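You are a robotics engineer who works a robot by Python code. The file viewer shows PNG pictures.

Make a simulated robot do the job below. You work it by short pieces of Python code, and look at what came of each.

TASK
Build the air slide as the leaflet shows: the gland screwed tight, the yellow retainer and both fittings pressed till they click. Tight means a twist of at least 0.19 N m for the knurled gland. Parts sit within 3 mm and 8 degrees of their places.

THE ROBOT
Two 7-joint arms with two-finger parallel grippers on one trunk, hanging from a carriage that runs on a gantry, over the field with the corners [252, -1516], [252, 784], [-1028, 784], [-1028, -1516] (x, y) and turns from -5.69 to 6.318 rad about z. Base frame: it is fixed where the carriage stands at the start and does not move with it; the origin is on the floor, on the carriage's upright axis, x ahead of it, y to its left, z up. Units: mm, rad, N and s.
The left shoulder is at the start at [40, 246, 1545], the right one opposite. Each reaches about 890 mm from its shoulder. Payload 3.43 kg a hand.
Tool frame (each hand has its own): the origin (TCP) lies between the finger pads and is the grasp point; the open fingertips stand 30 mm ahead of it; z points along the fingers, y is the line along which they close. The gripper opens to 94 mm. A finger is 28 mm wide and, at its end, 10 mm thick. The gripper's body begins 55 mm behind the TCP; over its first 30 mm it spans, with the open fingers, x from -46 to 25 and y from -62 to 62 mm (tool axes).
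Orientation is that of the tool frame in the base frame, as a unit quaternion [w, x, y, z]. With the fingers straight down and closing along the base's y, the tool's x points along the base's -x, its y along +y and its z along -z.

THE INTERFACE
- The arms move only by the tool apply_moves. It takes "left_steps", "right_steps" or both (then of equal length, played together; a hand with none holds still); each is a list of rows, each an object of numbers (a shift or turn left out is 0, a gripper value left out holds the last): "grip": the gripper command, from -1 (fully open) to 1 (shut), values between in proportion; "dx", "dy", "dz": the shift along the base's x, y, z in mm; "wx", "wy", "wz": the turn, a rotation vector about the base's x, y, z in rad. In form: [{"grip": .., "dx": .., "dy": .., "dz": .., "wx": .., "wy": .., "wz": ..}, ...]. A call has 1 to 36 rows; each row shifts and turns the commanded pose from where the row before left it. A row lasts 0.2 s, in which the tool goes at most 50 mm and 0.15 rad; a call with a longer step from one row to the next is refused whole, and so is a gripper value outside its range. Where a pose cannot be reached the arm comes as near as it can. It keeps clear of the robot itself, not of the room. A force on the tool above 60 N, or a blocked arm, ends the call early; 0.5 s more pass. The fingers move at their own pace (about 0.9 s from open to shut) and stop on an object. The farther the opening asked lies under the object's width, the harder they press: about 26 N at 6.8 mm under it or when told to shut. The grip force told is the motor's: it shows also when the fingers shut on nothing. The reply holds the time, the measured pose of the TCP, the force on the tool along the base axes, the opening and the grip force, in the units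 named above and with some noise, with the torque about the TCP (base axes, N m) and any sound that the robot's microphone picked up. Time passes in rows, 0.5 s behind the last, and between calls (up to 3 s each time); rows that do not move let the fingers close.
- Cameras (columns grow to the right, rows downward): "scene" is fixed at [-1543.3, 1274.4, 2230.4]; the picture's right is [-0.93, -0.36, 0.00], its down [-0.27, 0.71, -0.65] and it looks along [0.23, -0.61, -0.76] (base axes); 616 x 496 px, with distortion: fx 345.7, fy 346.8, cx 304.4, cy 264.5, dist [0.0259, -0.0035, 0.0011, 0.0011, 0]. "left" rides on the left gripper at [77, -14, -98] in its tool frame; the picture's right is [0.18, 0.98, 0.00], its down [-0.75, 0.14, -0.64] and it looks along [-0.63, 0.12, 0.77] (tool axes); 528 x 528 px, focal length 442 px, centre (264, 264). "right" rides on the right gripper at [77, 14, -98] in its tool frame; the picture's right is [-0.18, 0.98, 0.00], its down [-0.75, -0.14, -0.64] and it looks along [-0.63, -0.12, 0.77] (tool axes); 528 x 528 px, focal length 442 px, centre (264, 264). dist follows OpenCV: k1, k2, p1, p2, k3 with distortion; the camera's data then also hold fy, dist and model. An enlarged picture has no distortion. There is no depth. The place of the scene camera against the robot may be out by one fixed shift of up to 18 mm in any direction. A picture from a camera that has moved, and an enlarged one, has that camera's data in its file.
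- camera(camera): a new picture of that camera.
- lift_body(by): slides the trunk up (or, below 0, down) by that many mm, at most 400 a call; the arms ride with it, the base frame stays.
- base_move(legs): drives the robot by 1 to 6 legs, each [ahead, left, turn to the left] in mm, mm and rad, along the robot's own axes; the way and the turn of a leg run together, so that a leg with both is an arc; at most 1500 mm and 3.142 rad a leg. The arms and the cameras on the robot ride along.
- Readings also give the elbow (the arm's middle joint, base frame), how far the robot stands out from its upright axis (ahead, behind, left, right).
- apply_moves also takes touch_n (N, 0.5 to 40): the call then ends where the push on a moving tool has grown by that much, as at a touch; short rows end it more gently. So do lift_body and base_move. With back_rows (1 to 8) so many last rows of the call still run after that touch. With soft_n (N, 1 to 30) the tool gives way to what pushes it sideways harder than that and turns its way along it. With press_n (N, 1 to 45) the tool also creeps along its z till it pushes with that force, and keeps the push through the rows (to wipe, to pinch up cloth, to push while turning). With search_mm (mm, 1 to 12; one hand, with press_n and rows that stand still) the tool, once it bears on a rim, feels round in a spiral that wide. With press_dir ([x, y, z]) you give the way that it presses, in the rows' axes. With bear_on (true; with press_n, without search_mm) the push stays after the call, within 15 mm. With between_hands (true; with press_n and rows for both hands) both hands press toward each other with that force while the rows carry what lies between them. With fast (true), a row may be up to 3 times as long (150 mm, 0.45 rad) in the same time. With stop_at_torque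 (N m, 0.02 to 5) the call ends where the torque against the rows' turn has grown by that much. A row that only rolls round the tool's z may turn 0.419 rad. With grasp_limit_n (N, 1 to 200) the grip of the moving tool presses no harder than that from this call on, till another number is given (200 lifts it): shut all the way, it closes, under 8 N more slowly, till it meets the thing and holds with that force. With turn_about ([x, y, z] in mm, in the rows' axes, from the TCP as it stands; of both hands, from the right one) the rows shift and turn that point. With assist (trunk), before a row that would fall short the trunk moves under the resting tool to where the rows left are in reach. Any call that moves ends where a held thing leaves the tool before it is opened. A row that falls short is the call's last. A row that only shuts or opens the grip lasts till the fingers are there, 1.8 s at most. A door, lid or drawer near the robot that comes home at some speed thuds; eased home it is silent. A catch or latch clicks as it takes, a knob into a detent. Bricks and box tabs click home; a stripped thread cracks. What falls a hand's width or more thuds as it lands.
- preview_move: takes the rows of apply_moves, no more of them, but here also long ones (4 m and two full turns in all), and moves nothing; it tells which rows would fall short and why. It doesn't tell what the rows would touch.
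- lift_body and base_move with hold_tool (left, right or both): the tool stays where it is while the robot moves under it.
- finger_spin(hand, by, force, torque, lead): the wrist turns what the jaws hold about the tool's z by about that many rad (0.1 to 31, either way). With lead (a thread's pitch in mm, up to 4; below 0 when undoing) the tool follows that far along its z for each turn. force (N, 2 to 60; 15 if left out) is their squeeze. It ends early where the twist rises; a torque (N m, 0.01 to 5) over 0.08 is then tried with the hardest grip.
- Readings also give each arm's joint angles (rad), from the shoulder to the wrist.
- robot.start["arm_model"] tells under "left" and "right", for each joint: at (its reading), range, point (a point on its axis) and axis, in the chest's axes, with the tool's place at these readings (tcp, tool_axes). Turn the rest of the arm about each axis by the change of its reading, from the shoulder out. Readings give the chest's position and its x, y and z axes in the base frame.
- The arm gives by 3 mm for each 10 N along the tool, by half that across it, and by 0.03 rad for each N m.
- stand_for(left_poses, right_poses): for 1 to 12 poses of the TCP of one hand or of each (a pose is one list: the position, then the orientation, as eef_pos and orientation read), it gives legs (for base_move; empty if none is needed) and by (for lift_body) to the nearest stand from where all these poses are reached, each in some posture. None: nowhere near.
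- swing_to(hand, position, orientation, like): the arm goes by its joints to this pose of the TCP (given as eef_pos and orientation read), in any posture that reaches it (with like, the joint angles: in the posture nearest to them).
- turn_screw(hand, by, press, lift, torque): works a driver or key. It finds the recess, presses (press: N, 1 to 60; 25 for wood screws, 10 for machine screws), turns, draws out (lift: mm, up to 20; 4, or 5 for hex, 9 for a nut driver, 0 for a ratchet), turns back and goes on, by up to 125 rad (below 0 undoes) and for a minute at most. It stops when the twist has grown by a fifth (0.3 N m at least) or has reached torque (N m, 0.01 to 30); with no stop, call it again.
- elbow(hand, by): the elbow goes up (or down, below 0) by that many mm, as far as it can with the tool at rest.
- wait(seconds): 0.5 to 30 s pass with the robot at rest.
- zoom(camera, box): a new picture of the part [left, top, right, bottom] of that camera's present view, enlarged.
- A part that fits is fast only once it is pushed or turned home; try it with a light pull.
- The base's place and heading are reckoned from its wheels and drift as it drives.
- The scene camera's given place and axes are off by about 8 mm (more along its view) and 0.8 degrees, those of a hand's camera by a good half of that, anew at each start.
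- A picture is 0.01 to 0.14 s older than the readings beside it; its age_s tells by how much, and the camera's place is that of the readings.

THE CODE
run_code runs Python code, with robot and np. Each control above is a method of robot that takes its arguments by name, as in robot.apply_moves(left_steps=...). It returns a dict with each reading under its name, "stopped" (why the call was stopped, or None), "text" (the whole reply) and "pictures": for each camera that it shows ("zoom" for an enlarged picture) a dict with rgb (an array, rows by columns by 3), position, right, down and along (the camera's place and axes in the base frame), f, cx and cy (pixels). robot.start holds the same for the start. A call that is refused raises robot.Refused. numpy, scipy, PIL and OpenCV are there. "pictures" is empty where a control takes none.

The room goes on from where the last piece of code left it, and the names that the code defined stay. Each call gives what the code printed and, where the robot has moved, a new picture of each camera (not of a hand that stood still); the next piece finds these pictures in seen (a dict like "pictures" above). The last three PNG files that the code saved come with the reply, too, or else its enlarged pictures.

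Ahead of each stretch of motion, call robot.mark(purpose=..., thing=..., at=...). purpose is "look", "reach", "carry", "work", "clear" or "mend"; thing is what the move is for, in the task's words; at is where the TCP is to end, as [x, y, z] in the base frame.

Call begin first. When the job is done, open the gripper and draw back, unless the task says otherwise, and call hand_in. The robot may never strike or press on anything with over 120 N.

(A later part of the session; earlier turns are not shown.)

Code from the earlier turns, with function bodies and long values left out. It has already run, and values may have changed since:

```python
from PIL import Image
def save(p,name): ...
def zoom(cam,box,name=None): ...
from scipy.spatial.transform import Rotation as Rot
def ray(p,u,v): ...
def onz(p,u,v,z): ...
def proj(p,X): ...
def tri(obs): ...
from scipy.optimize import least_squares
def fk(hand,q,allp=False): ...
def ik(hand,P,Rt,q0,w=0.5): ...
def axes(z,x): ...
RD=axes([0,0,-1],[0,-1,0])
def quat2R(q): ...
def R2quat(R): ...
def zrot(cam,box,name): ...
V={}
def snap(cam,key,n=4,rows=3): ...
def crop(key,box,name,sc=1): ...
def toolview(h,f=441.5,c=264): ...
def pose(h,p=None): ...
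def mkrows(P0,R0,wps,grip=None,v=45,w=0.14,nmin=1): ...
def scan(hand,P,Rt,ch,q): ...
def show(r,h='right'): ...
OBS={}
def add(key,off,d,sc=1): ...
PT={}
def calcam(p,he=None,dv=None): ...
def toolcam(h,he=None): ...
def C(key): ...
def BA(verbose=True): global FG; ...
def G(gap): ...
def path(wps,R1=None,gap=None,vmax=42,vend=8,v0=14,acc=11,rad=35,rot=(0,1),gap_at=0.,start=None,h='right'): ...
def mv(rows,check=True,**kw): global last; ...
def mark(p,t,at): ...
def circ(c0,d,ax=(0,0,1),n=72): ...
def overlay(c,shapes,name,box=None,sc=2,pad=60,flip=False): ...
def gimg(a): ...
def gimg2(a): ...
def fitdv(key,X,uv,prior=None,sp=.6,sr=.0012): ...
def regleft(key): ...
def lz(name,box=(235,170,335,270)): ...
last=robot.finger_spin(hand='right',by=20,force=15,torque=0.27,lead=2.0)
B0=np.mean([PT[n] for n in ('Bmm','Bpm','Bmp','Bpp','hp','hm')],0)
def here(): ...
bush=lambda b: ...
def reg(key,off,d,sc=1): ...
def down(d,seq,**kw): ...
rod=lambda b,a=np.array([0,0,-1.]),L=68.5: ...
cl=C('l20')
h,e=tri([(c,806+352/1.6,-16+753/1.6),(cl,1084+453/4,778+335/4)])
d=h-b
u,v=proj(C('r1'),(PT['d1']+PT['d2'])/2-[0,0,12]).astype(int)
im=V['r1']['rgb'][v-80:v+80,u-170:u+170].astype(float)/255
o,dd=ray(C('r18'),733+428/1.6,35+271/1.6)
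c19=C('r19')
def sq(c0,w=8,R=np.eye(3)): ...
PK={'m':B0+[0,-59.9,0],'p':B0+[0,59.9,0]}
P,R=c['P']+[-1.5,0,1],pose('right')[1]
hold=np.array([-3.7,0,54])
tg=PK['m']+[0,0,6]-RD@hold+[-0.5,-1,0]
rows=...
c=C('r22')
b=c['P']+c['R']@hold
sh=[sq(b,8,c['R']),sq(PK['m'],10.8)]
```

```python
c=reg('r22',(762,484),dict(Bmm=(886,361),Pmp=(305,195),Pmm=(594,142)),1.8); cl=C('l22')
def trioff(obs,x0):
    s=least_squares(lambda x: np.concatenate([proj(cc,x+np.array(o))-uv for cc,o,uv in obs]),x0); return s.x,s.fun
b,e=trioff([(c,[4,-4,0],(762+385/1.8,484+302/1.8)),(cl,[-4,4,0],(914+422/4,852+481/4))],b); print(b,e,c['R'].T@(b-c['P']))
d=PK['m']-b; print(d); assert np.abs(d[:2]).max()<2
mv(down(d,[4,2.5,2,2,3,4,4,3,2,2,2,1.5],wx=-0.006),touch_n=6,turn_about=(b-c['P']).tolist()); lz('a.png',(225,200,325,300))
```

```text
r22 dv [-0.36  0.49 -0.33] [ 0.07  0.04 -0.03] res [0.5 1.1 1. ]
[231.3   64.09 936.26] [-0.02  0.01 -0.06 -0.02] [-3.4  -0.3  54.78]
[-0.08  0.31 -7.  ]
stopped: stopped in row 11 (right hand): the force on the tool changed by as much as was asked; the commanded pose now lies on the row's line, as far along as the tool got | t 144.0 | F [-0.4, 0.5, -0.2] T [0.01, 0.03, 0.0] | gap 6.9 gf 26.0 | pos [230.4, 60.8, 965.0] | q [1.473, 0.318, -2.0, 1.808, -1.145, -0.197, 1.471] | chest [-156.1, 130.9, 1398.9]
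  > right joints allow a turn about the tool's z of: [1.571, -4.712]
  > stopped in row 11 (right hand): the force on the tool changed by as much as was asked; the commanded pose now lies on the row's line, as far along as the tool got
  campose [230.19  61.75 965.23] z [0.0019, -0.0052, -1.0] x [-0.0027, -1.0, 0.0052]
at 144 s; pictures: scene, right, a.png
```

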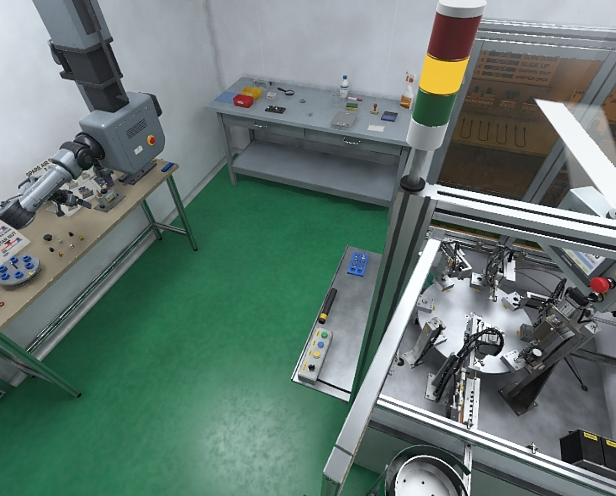

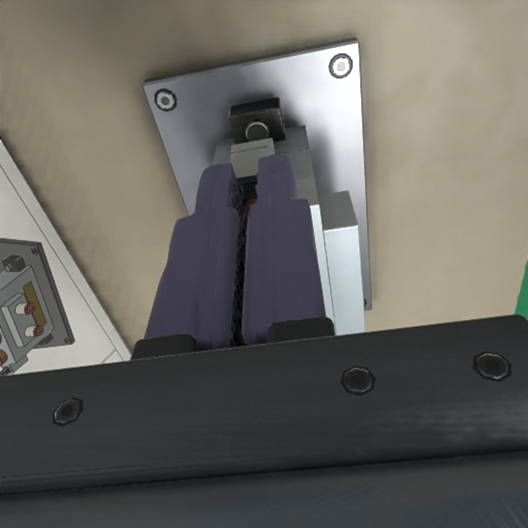

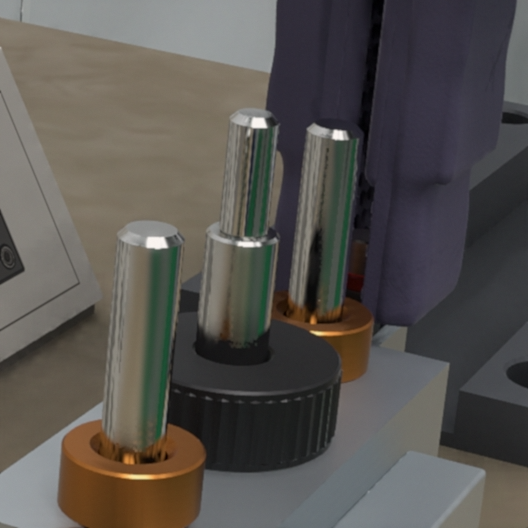

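```python
P,R=here()
mark('clear','first square sensor',P+[0,0,30]); mv([{'grip':G(24)}],check=False)
b=PT['d2']; tg=b+[0,4,16.5]
mark('reach','second square sensor',tg)
mv(path([P+[0,0,36],np.r_[tg[:2],960],tg+[0,1,0.5]],RD,rad=20,start=(P,R),vend=5))
snap('right','r23'); c=C('r23'); print(b,c['R'].T@(b-c['P'])); 
overlay(c,[circ(b,7.4),sq(b-[0,0,10]),circ(b-[0,0,25.3],14.5),circ(PT['Ls2'],8.6)],'a.png',box=(750,0,1300,1000),sc=1); lz('b.png',(225,190,335,300))
```

```text
stopped: None | t 144.7 | F [0.9, 0.1, 0.7] T [-0.01, -0.03, 0.0] | gap 24.1 gf 0.1 | pos [230.4, 60.8, 964.9] | q [1.473, 0.318, -2.0, 1.806, -1.145, -0.197, 1.471] | chest [-156.1, 130.9, 1398.9]
  > left_mean force: [0.0, -0.19, -0.27]
  > right_mean force: [0.2, -0.12, -0.35]
  > right joints allow a turn about the tool's z of: [1.571, -4.712]
  campose [230.2   61.75 965.13] z [0.0019, -0.0052, -1.0] x [-0.0029, -1.0, 0.0052]
stopped: None | t 147.4 | F [-0.9, -0.8, 0.5] T [-0.02, -0.03, 0.02] | gap 24.1 gf 0.1 | pos [229.8, -195.3, 905.5] | q [1.407, 0.958, -2.126, 1.806, -0.909, -0.236, 0.794] | chest [-156.1, 130.9, 1399.2]
  > right joints allow a turn about the tool's z of: [2.269, -3.84]
  campose [ 229.65 -196.75  903.97] z [-0.0017, 0.005, -1.0] x [-0.0028, -1.0, -0.005]
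[ 229.27 -200.95  889.97] [ 4.28  0.35 13.98]
a.png box (750, 0, 1300, 1000) sc 1
at 147 s; pictures: scene, right, a.png, b.png
```

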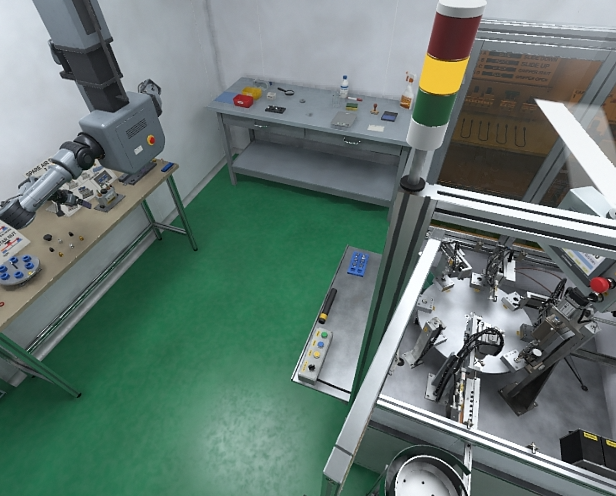

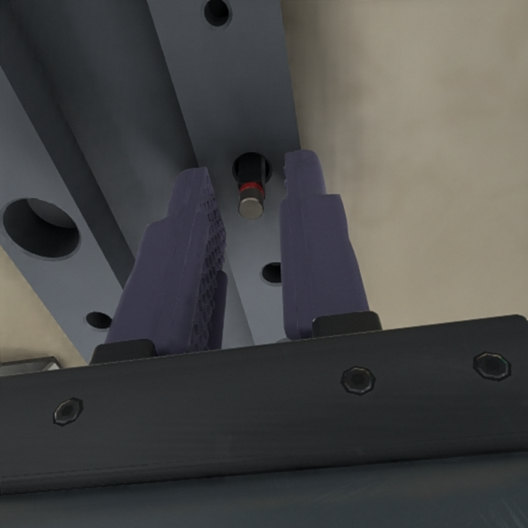

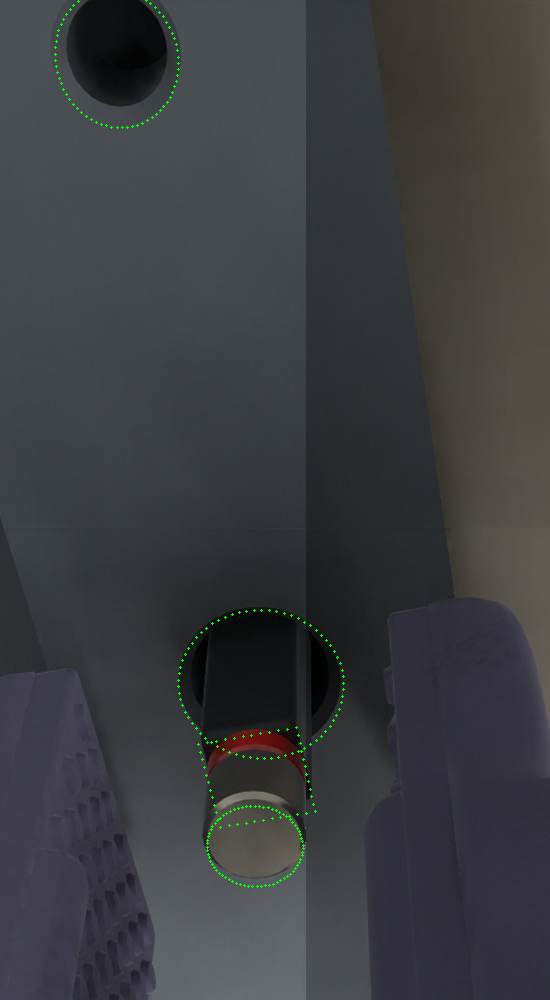

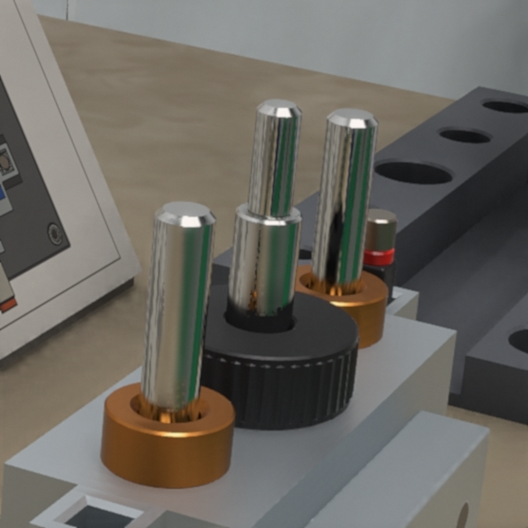

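```python
c=reg('r23',(750,0),dict(d2=(255,838),Ls2=(115,55)),1); print(c['R'].T@(b-c['P']))
mv([{'grip':1.0}],check=False); assert 5<last['right_finger_gap']<9
P,R=c['P'],pose('right')[1]; hold=np.array([4.9,-0.3,53]); tg=PK['p']+[0,0,6]-RD@hold+[-0.3,-1.2,0]
mark('carry','second square sensor into its pocket',tg-[0,0,26])
rows=[dict(dz=6),dict(dz=12)]+path([P+[0,0,70],[tg[0],60,1056],np.r_[tg[:2],1056],tg],RD,start=(P+[0,0,18],R),rad=20,v0=18,vend=5)
mv(rows)
snap('right','r24'); snap('left','l24'); regleft('l24'); c=C('r24')
b=c['P']+c['R']@hold; sh=[sq(b,8,c['R']),sq(PK['p'],10.8)]
overlay(c,sh+[np.array([PT[n] for n in ('Bpm','Bpp','bs2','bs3')])],'a.png',sc=1.5,pad=80); overlay(C('l24'),sh,'b.png',sc=4,pad=70)
```

```text
r23 dv [-0.07  0.17  1.  ] [ 0.05  0.29 -0.59] res [1.  0.9]
[ 4.45  0.27 14.97]
stopped: None | t 148.1 | F [0.4, -0.6, 0.1] T [0.02, 0.03, 0.01] | gap 7.3 gf 26.3 | pos [229.9, -195.3, 905.5] | q [1.407, 0.958, -2.128, 1.806, -0.909, -0.236, 0.794] | chest [-156.1, 130.9, 1399.2]
  > left_mean force: [0.25, -0.19, 0.14]
  > right_mean force: [-0.19, 0.01, 0.09]
  > right joints allow a turn about the tool's z of: [2.269, -3.84]
  campose [ 229.66 -196.75  903.97] z [-0.0015, 0.005, -1.0] x [-0.0027, -1.0, -0.005]
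stopped: None | t 151.9 | F [-0.8, 0.3, -0.2] T [-0.02, -0.01, 0.0] | gap 7.3 gf 26.0 | pos [232.9, 188.0, 988.5] | q [1.525, -0.045, -1.995, 1.566, -1.147, -0.042, 1.606] | chest [-156.3, 130.4, 1401.5]
  > right joints allow a turn about the tool's z of: [1.396, -5.061]
  campose [230.3  189.44 988.15] z [-0.0013, 0.0034, -1.0] x [0.0074, -1.0, -0.0034]
l24 dv [-0.52 -1.13  0.7 ] [-0.37  0.87 -0.51] res [0.2 0.3 1.1 0.2 0.3 0.7 0.2 0.1 0.4 0.4]
Traceback (most recent call last):
  File "code49", line 9, in <module>
    overlay(c,sh+[np.array([PT[n] for n in ('Bpm','Bpp','bs2','bs3')])],'a.png',sc=1.5,pad=80); overlay(C('l24'),sh,'b.png',sc=4,pad=70)
                            ~~^^^
KeyError: 'bs3'
at 152 s; pictures: scene, right, 662_zoom.png, 663_zoom.png, 664_zoom.png
```

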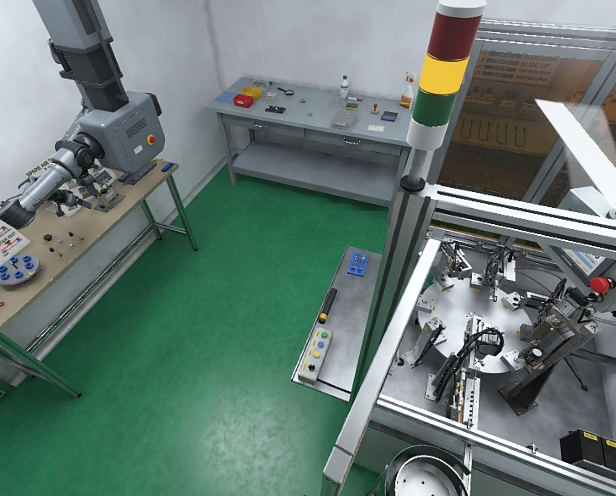

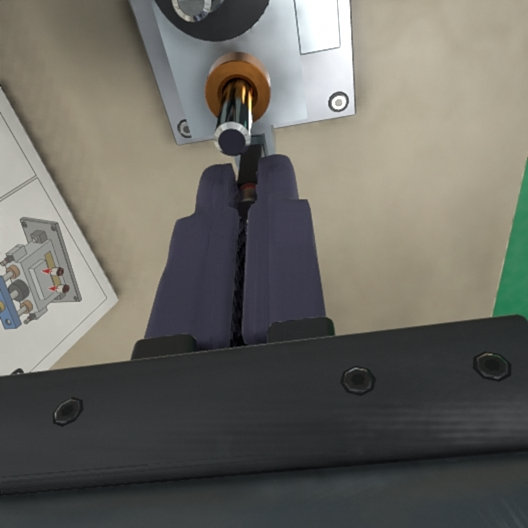

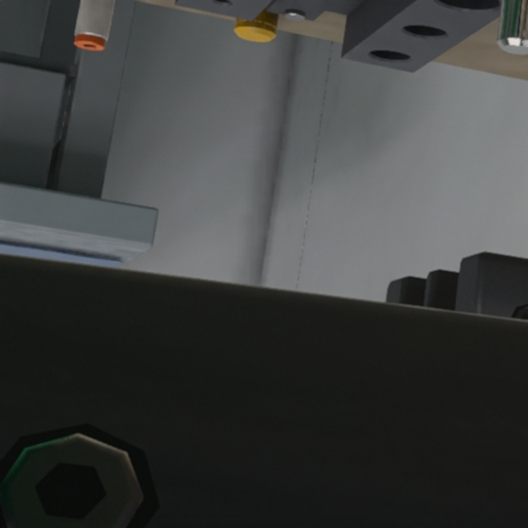

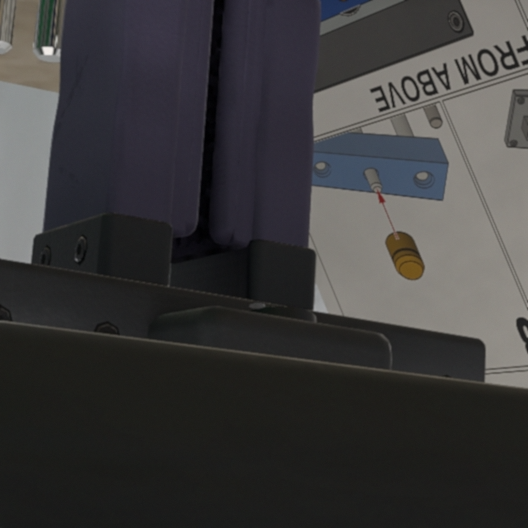

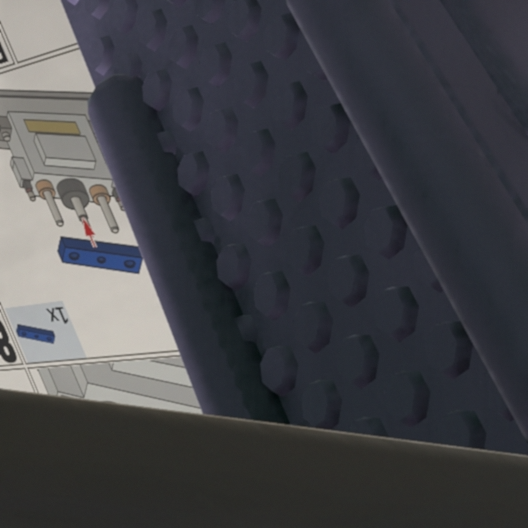

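```python
overlay(c,sh+[np.array([PT[n] for n in ('Bpm','Bpp','bs2')])],'a.png',sc=1.5,pad=80); overlay(C('l24'),sh,'b.png',sc=4,pad=70)
```

```text
a.png box (677, 318, 1425, 737) sc 1.5
b.png box (1149, 682, 1366, 879) sc 4
at 152 s; pictures: a.png, b.png
```

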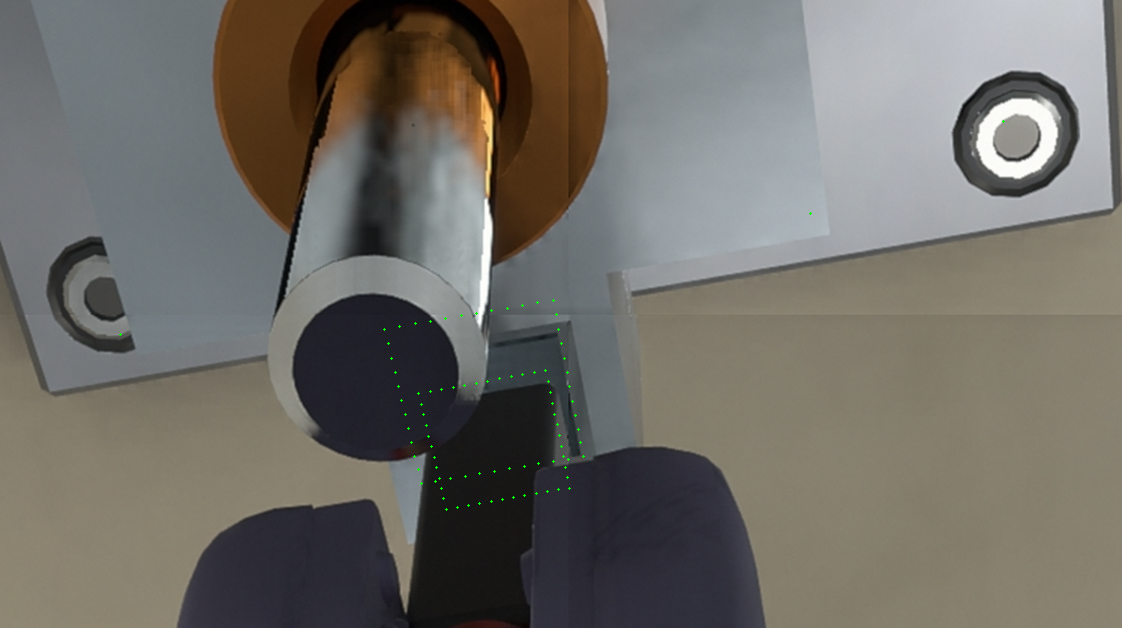

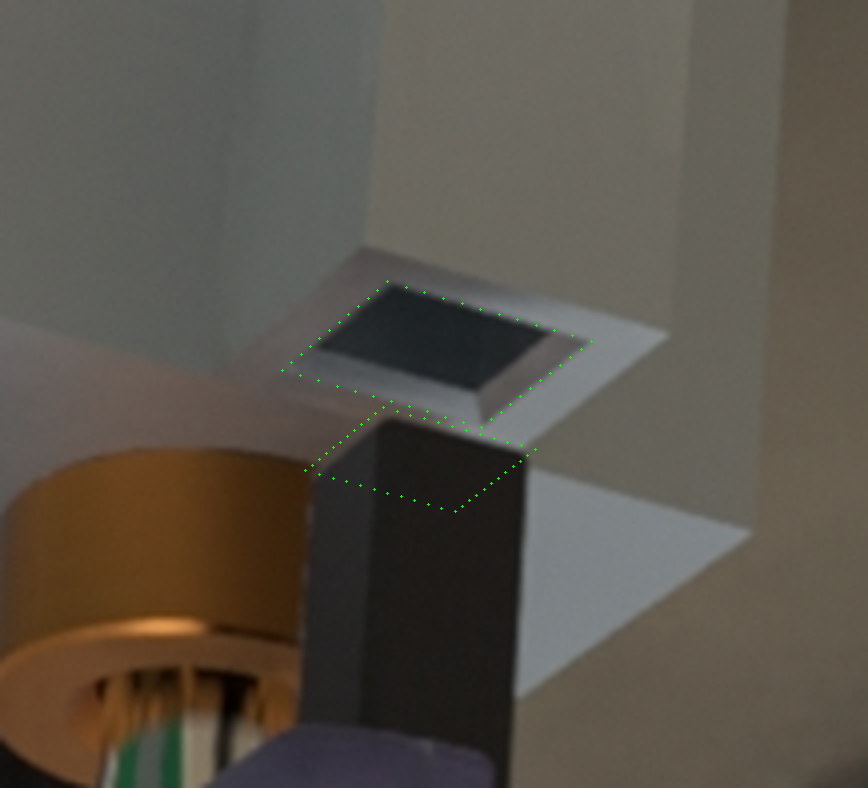

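```python
PT['pkc']=PK['p']+[-5.4,-5.4,0]
c=reg('r24',(677,318),dict(Bpm=(830,234),bs2=(1016,136),pkc=(570,320)),1.5); cl=C('l24')
b,e=trioff([(c,[-4,-4,0],(677+554/1.5,318+380/1.5)),(cl,[-4,4,0],(1149+386/4,682+413/4)),(cl,[3.8,3.8,0],(1149+529/4,682+456/4)),(cl,[-3.8,-3.8,0],(1149+310/4,682+480/4))],b); print(b,e,c['R'].T@(b-c['P']))
d=PK['p']-b; print(d); assert np.abs(d[:2]).max()<2
mv(down(d,[4,2.5,2,2,3,4,4,3,2,2,2,1],wz=-0.006),touch_n=6,turn_about=(b-c['P']).tolist()); lz('a.png',(255,165,355,265))
crop('r15',(1550,0,2112,450),'b.png',1.5); crop('l2',(490,610,640,780),'c.png',5)
```

```text
r24 dv [ 0.92 -1.09 -0.89] [-0.19 -0.04  0.12] res [0.7 0.2 0.6]
[231.04 183.89 935.04] [ 0.23 -0.14 -0.3   0.36  0.31  0.5   0.54 -0.69] [ 4.62  0.15 52.2 ]
[ 0.18  0.31 -5.78]
stopped: stopped in row 12 (right hand): the force on the tool changed by as much as was asked; the commanded pose now lies on the row's line, as far along as the tool got | t 154.7 | F [-1.0, 0.1, 0.3] T [0.03, -0.01, -0.01] | gap 7.3 gf 26.8 | pos [232.3, 188.9, 962.4] | q [1.475, -0.059, -2.023, 1.515, -1.117, -0.07, 1.581] | chest [-156.2, 130.4, 1401.4]
  > right joints allow a turn about the tool's z of: [1.571, -4.887]
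  > stopped in row 12 (right hand): the force on the tool changed by as much as was asked; the commanded pose now lies on the row's line, as far along as the tool got
  campose [232.57 189.36 962.35] z [-0.0005, 0.002, -1.0] x [-0.0029, -1.0, -0.002]
at 155 s; pictures: scene, right, a.png, b.png, c.png
```

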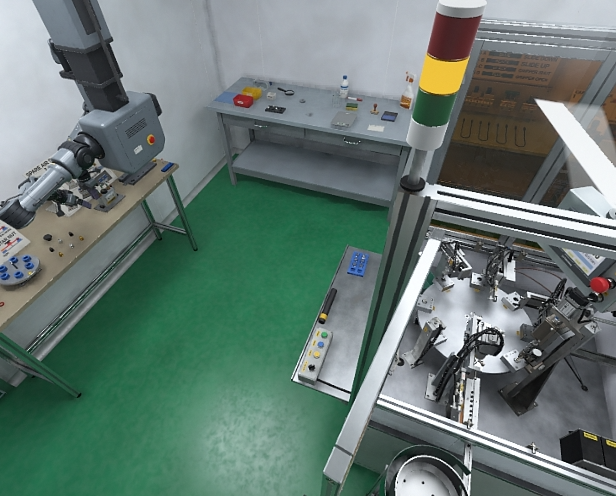

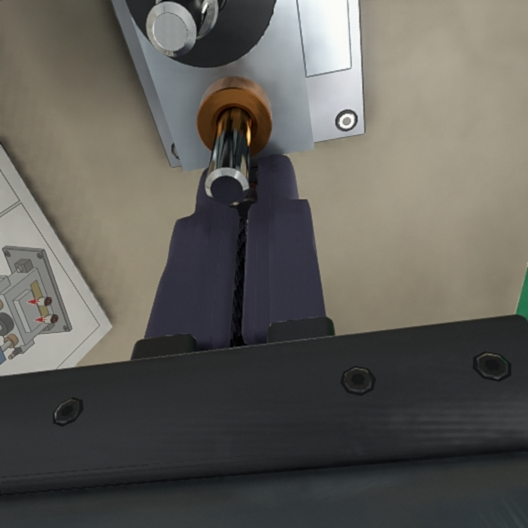

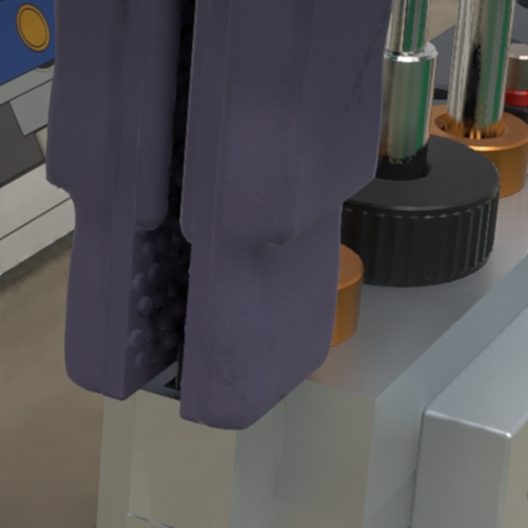

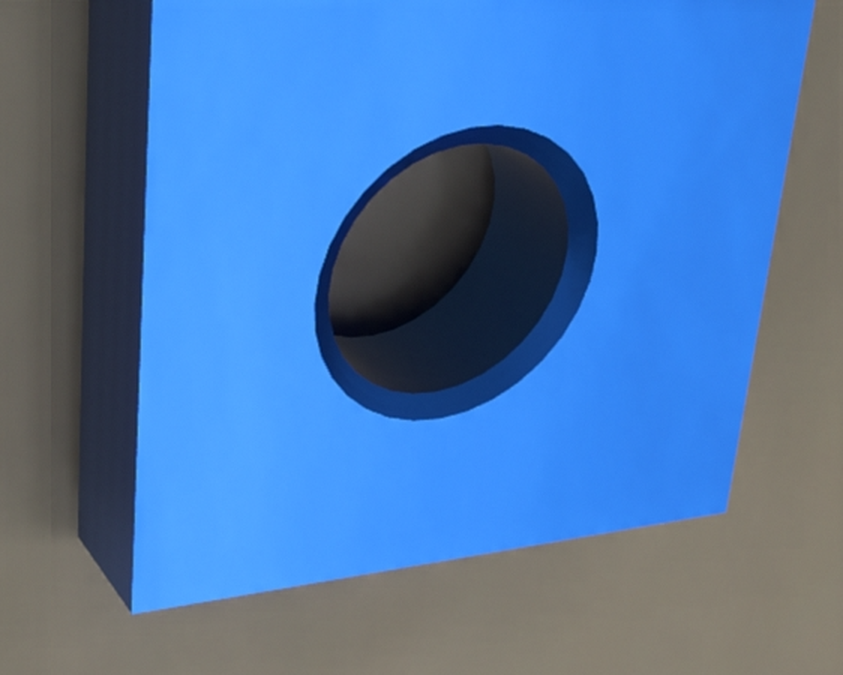

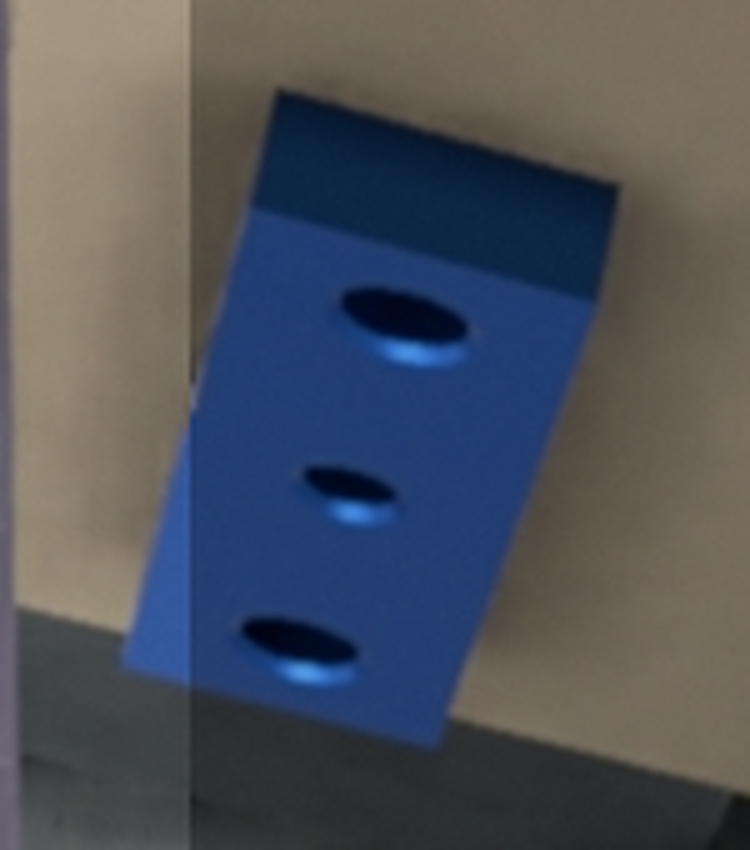

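```python
c15=C('r15'); c2=C('l2')
q1,e1=tri([(c15,1550+132/1.5,613/1.5),(c2,490+596/5,610+302/5)]); q2,e2=tri([(c15,1550+727/1.5,512/1.5),(c2,490+251/5,610+206/5)]); q3,e3=tri([(c15,1550+455/1.5,274/1.5),(c2,490+403/5,610+327/5)])
print(q1,e1,q2,e2,q3,e3); zt=(q1[2]+q2[2])/2
ea=onz(c15,1550+152/1.5,0,zt)-onz(c15,1550+132/1.5,613/1.5,zt); eb=onz(c15,1550+816/1.5,0,zt)-onz(c15,1550+727/1.5,512/1.5,zt); print(ea/np.linalg.norm(ea)*100,eb/np.linalg.norm(eb)*100)
hs=[onz(c2,490+u/5,610+v/5,zt) for u,v in ((403,327),(349,496),(298,651))]; print(hs)
ax=(hs[0]-hs[2]); ax/=np.linalg.norm(ax); ctr=q3-36*ax; print(ax,ctr); assert abs(ax[0])<.1
RP=axes([0,0,-1],-ax)
P,R=here()
mark('clear','second square sensor',P+[0,0,65]); mv([{'grip':G(24)}],check=False)
tg=np.r_[ctr[:2],885]
mark('reach','blue plate',tg)
mv(path([P+[0,0,72],[205,40,1030],np.r_[tg[:2],945],tg+[0,2,0.3]],RP,gap=48,gap_at=.3,rad=22,start=(P,R),vend=4))
snap('right','r25'); c=C('r25'); print(c['R'].T@(ctr-c['P']))
overlay(c,[circ(ctr,11),circ(ctr+36*ax,13),circ(ctr-36*ax,13)],'a.png',box=(650,50,1400,1350),sc=0.9); lz('b.png',(235,175,355,295))
```

```text
[ 134.67 -265.79  861.14] [0.01, 0.01] [ 104.86 -265.33  861.27] [0.2, 0.2] [ 119.67 -279.8   861.38] [0.1, 0.1]
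[ -1.29 -99.99   0.  ] [ -1.36 -99.99   0.  ]
[array([ 119.78, -280.09,  861.2 ]), array([ 119.28, -316.29,  861.2 ]), array([ 118.66, -352.33,  861.2 ])]
[0.02 1.   0.  ] [ 119.11 -315.8   861.38]
stopped: None | t 155.5 | F [0.8, -0.2, -0.4] T [-0.02, 0.0, 0.01] | gap 24.4 gf 0.1 | pos [232.4, 189.0, 962.4] | q [1.475, -0.063, -2.023, 1.511, -1.121, -0.07, 1.583] | chest [-156.2, 130.4, 1401.5]
  > left_mean force: [0.37, -0.18, 0.38]
  > right_mean force: [-0.12, 0.17, 0.08]
  > right joints allow a turn about the tool's z of: [1.571, -4.887]
  campose [231.58 188.46 963.39] z [0.0019, -0.0031, -1.0] x [-0.0024, -1.0, 0.0031]
stopped: None | t 159.5 | F [0.9, -0.1, 0.0] T [0.03, -0.04, 0.01] | gap 48.5 gf 0.0 | pos [119.1, -316.0, 885.9] | q [1.267, 1.381, -2.136, 1.908, -0.749, -0.312, 0.422] | chest [-155.9, 130.6, 1400.5]
  > right joints allow a turn about the tool's z of: [2.618, -3.491]
  campose [ 117.75 -315.24  886.25] z [0.0007, -0.0034, -1.0] x [-0.014, -0.9999, 0.0034]
[ 0.46 -1.35 24.87]
a.png box (650, 50, 1400, 1350) sc 0.9
at 159 s; pictures: scene, right, a.png, b.png
```

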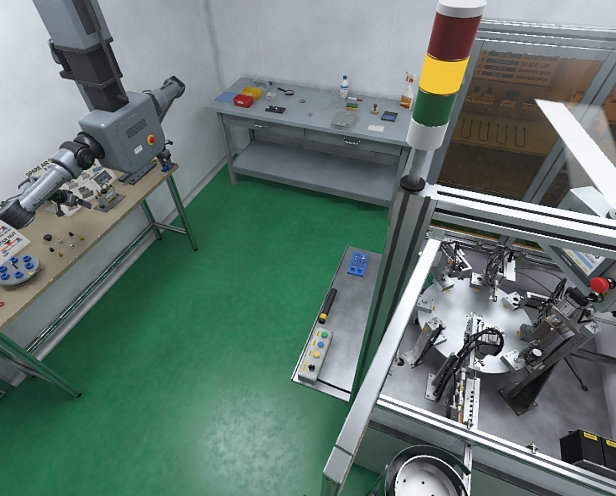

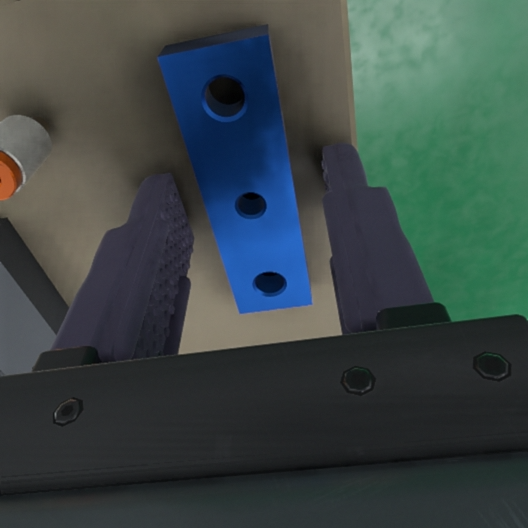

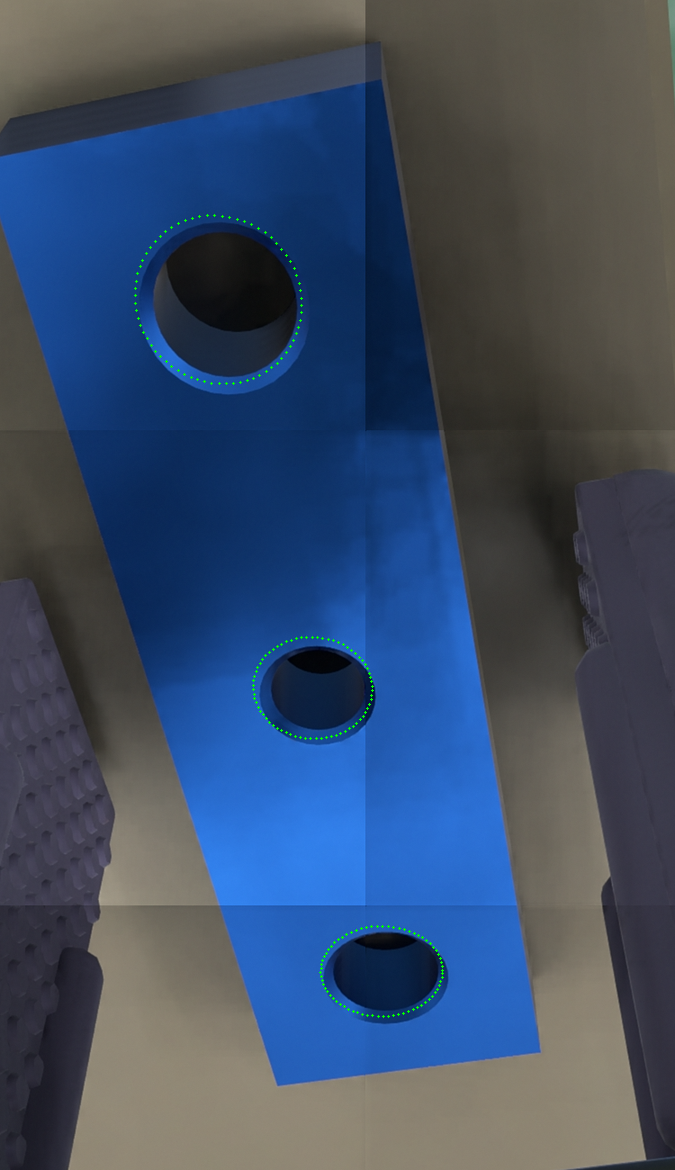

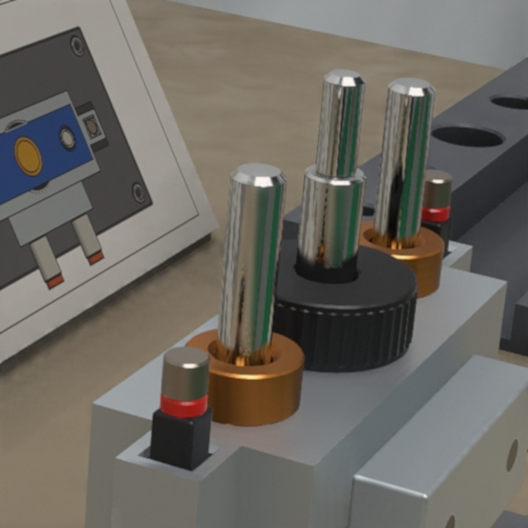

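```python
def pnp(cam,M,uv,x0):
    M=np.array(M,float); f=lambda x:(proj(cam,x[:3]+Rot.from_rotvec(x[3:]).apply(M))-uv).ravel()
    s=least_squares(f,x0,x_scale='jac'); return s.x,s.fun
PM=[[0,-36,0],[0,0,0],[0,36,0],[15,50,0],[-15,50,0],[-15,-50,0]]
x,e=pnp(c,PM,np.array([(224,311),(318,693),(385,977),(277,1086),(541,1052),(382,79)])/.9+[650,50],np.r_[ctr,0,0,0]); print(x[:3],x[3:]*1e3,e); t0=c['R'].T@(x[:3]-c['P']); print(t0)
dz=22-t0[2]; assert -4<dz<0
mv([{'dx':float(-t0[1]),'dz':float(dz)},{'grip':1.0}],check=False); assert 27<last['right_finger_gap']<31
P,R=c['P']+[-t0[1],0,dz],pose('right')[1]; hold=np.array([t0[0],0,22]); tg=np.r_[B0[:2],983.3+5+12]-RD@hold+[0,-2,0]
mark('carry','blue plate onto the three rods',tg-[0,0,25])
mv(path([P+[0,0,75],[215,20,1042],np.r_[tg[:2],1042],tg],RD,start=(P,R),rad=25,vend=5))
snap('right','r26'); snap('left','l26'); regleft('l26'); c=C('r26')
def rect(c0,R,w=30,l=100):
    t=np.linspace(-1,1,25); e=np.ones(25); return np.array(c0)+np.c_[l/2*np.r_[t,e,t,-e],w/2*np.r_[-e,t,e,t],np.zeros(100)]@R.T
b=c['P']+c['R']@hold; sh=[rect(b,c['R']),rect(b+12*c['R'][:,2],c['R']),circ(b,11),circ(b+36*c['R'][:,0],13),circ(b-36*c['R'][:,0],13),circ(np.r_[B0[:2],983.3],5.6),circ(np.r_[PT['hp'][:2],975.2],7.6),circ(np.r_[PT['hm'][:2],975.2],7.6)]
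overlay(c,sh+[np.array([PT[n] for n in ('Bmm','Bmp','bs2')])],'a.png',sc=.95,pad=50); overlay(C('l26'),sh,'b.png',sc=3,pad=40)
```

```text
[ 118.86 -314.95  861.08] [  8.29  -1.81 -15.7 ] [ 1.41 -1.23 -0.42  1.77  0.66  0.8   0.37 -0.66 -0.97 -0.56 -1.02 -0.01]
[-0.38 -1.09 25.17]
stopped: None | t 160.5 | F [0.0, -0.4, -0.4] T [-0.07, -0.02, 0.0] | gap 29.8 gf 26.3 | pos [119.4, -314.5, 882.9] | q [1.262, 1.374, -2.138, 1.899, -0.74, -0.311, 0.422] | chest [-156.0, 130.6, 1400.5]
  > right joints allow a turn about the tool's z of: [2.618, -3.491]
  campose [ 118.14 -314.47  882.32] z [0.0023, -0.0029, -1.0] x [-0.0132, -0.9999, 0.0028]
stopped: None | t 164.1 | F [-0.8, 1.0, -1.2] T [0.03, 0.03, 0.02] | gap 29.8 gf 26.1 | pos [231.4, 122.9, 1022.5] | q [1.574, 0.161, -1.944, 1.782, -1.204, -0.073, 1.604] | chest [-155.8, 130.4, 1404.7]
  > right joints allow a turn about the tool's z of: [1.396, -4.887]
  campose [ 230.35  122.56 1021.84] z [0.0003, -0.0009, -1.0] x [0.0035, -1.0, 0.0009]
l26 dv [-0.59 -1.2   0.76] [-0.24  0.9  -0.43] res [0.2 0.3 0.8 0.4 0.3 0.5 0.1 0.  0.2 0.4 0.3]
a.png box (586, -107, 1404, 1323) sc 0.95
b.png box (909, 984, 1313, 1274) sc 3
at 164 s; pictures: scene, right, a.png, b.png
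```

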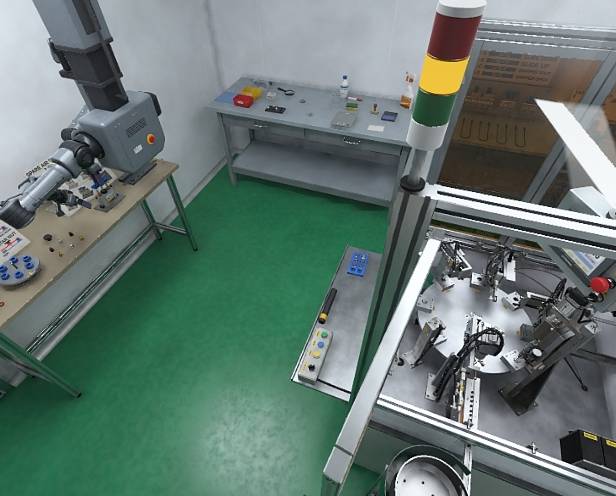

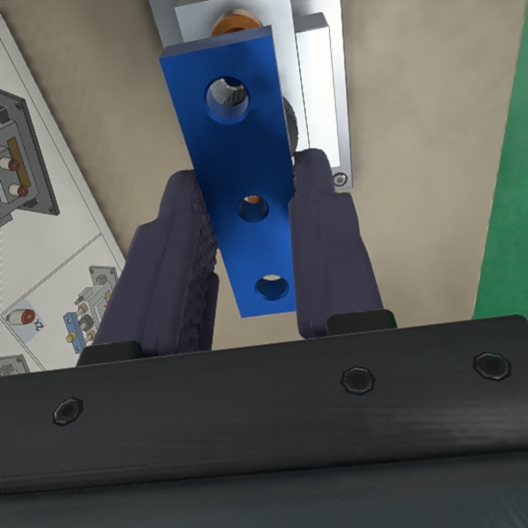

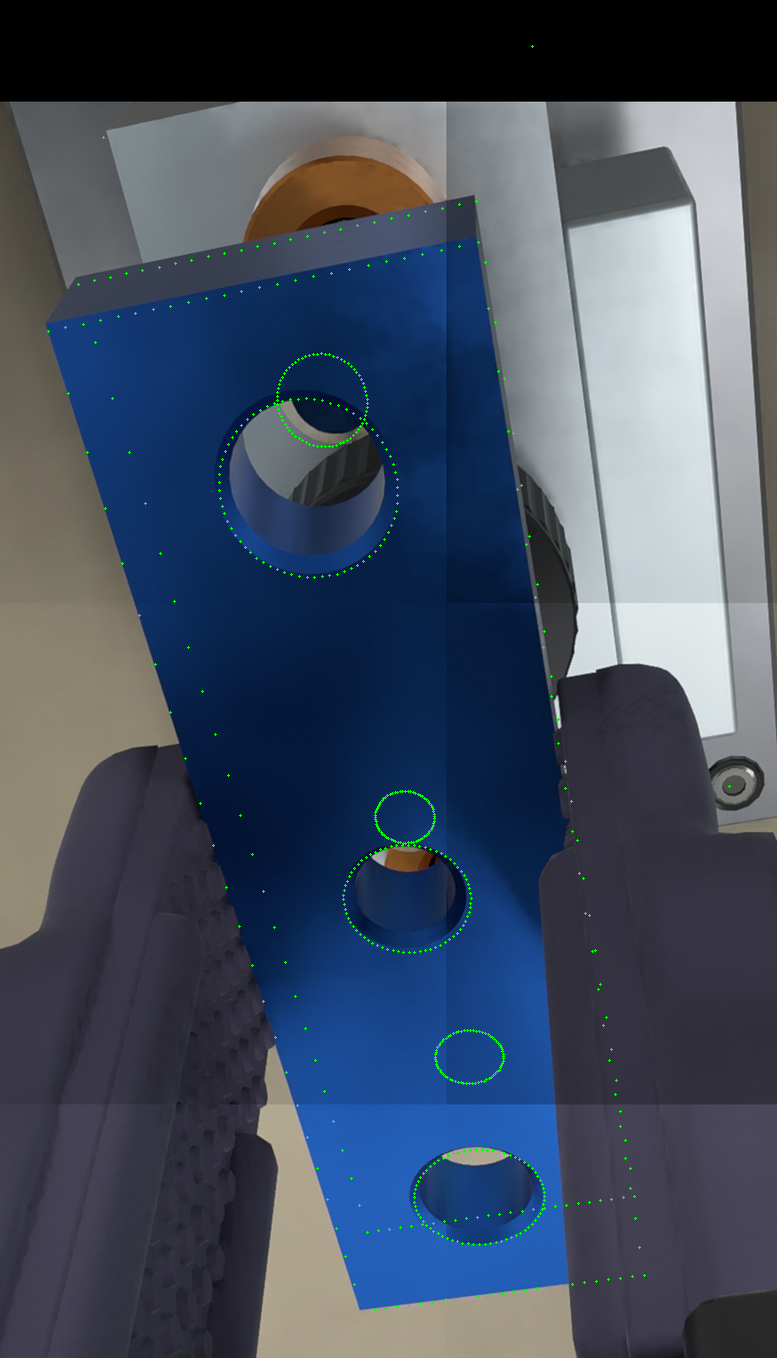

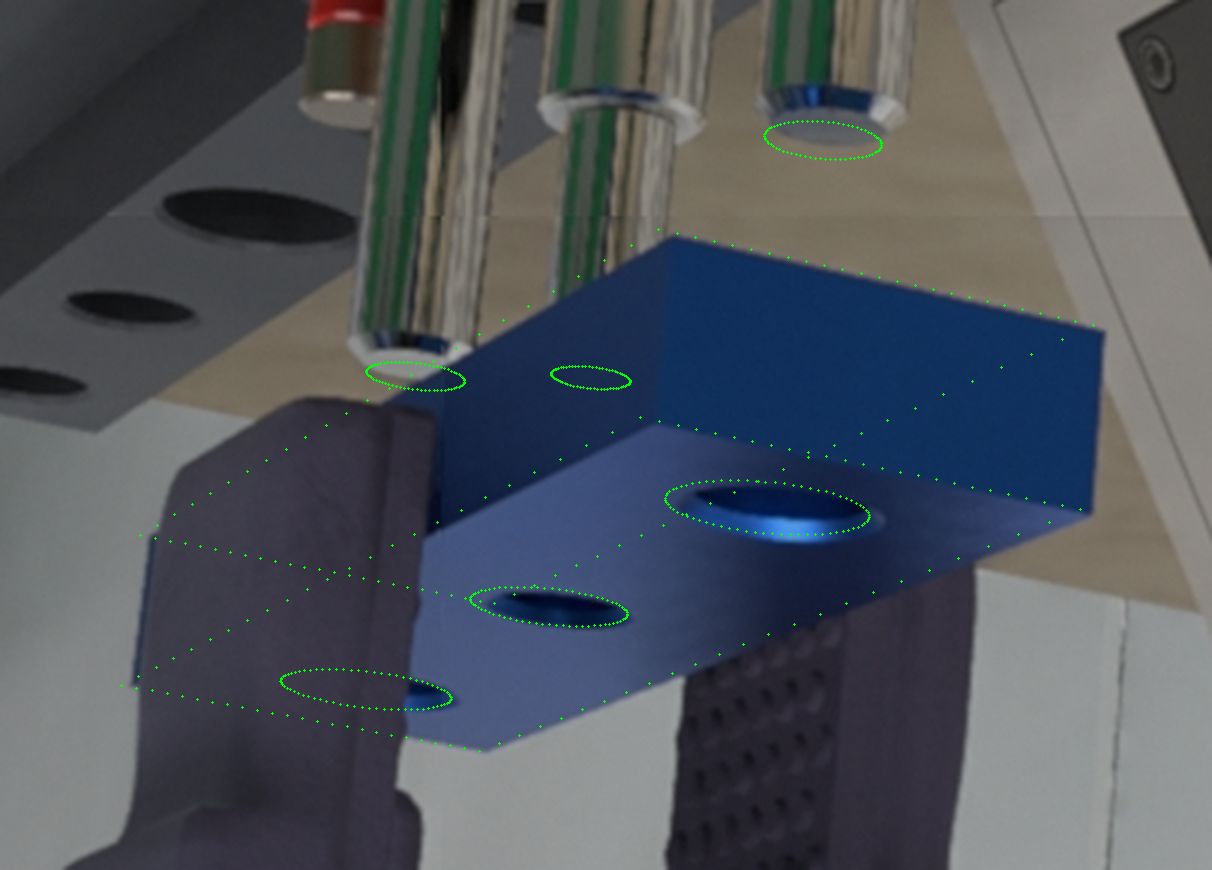

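```python
c=reg('r26',(586,-107),dict(Bmp=(107,131),bs2=(735,785),Km=(694,201),Kp=(736,733)),.95); cl=C('l26')
Mr=np.array([[15,-50,0],[-15,-50,0],[15,-50,-12],[-15,-50,-12],[15,50,0],[0,-36,0],[0,0,0],[0,36,0]],float); ur=np.array([(46,324),(477,236),(76,277),(474,194),(359,1310),(305,485),(404,897),(475,1196)])/.95+[586,-107]
Ml=np.array([[-15,50,0],[15,50,0],[-15,50,-12],[15,50,-12],[15,-50,0],[-15,-50,0]],float); ul=np.array([(653,423),(1093,515),(671,234),(1106,330),(486,752),(132,686)])/3+[909,984]
f=lambda x: np.r_[(proj(c,x[:3]+Rot.from_rotvec(x[3:]).apply(Mr))-ur).ravel(),(proj(cl,x[:3]+Rot.from_rotvec(x[3:]).apply(Ml))-ul).ravel()*2]
s=least_squares(f,np.r_[b,0,0,0],x_scale='jac'); x=s.x; print(x[:3],x[3:]*1e3,s.fun.round(1))
print('rod m',tri([(c,586+336/.95,-107+388/.95),(cl,909+411/3,984+366/3)]),'rod p',tri([(C('r24'),677+376/1.5,318+370/1.5),(cl,909+830/3,984+128/3)]),'shoulder',tri([(C('r20'),806+222/1.6,-16+330/1.6),(cl,909+622/3,984+121/3)]),tri([(C(k),*OBS[(k,'ptop')]) for k in ('r11','r16','r20')]))
```

```text
r26 dv [ 0.73  0.68 -0.82] [-0.09 -0.16 -0.65] res [0.9 0.6 1.9 0.3]
[231.17 122.9  999.8 ] [0.61 2.85 0.55] [-2.7 -1.5  0.  -1.3 -1.8 -1.2  1.7 -0.7  0.7  2.6  1.   0.3  0.8  1.7
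  1.7  3.4  1.2 -0.5  0.4 -1.7  0.9 -0.5  0.  -1.3  0.8 -0.8 -1.4 -0. ]
rod m (array([230.71,  88.03, 974.39]), [0.11, 0.11]) rod p (array([231.58, 160.18, 974.18]), [0.14, 0.14]) shoulder (array([231.43, 124.18, 963.97]), [0.25, 0.25]) (array([231.33, 124.55, 984.07]), [0.17, 0.07, 0.19])
at 164 s; pictures: none, as the robot has not moved
```

```python
mv(down([0.1,1.3],[2,2,2,3,3,2,2,2,2,2,2,2,1.5],wz=-0.008),touch_n=7,turn_about=(x[:3]-c['P']).tolist()); lz('a.png',(215,200,335,320))
c1=C('r1'); b=PT['ret']; print(b,[onz(c1,700+u,v,853) for u,v in ((214,458),(233,544))])
ret=lambda b:[circ(b,16),circ(b-[0,0,2],19),circ(b-[0,0,12],19)]
overlay(c1,ret(b),'b.png',sc=4); overlay(C('l2'),ret(b),'c.png',sc=5,pad=40)
```

```text
stopped: stopped in row 13 (right hand): the force on the tool changed by as much as was asked; the commanded pose now lies on the row's line, as far along as the tool got | t 167.3 | F [0.0, 0.1, 0.8] T [-0.01, 0.02, 0.0] | gap 29.8 gf 25.6 | pos [231.2, 125.1, 997.9] | q [1.529, 0.148, -1.969, 1.738, -1.178, -0.106, 1.585] | chest [-155.8, 130.5, 1404.6]
  > right joints allow a turn about the tool's z of: [1.396, -4.887]
  > stopped in row 13 (right hand): the force on the tool changed by as much as was asked; the commanded pose now lies on the row's line, as far along as the tool got
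  campose [230.6  124.37 997.55] z [0.0008, -0.0008, -1.0] x [-0.0042, -1.0, 0.0008]
[ 256.28 -354.35  862.88] [array([ 256.76, -341.8 ,  853.  ]), array([ 280.83, -342.34,  853.  ])]
b.png box (768, 365, 963, 571) sc 4
c.png box (768, 745, 888, 862) sc 5
at 167 s; pictures: scene, right, a.png, b.png, c.png
```

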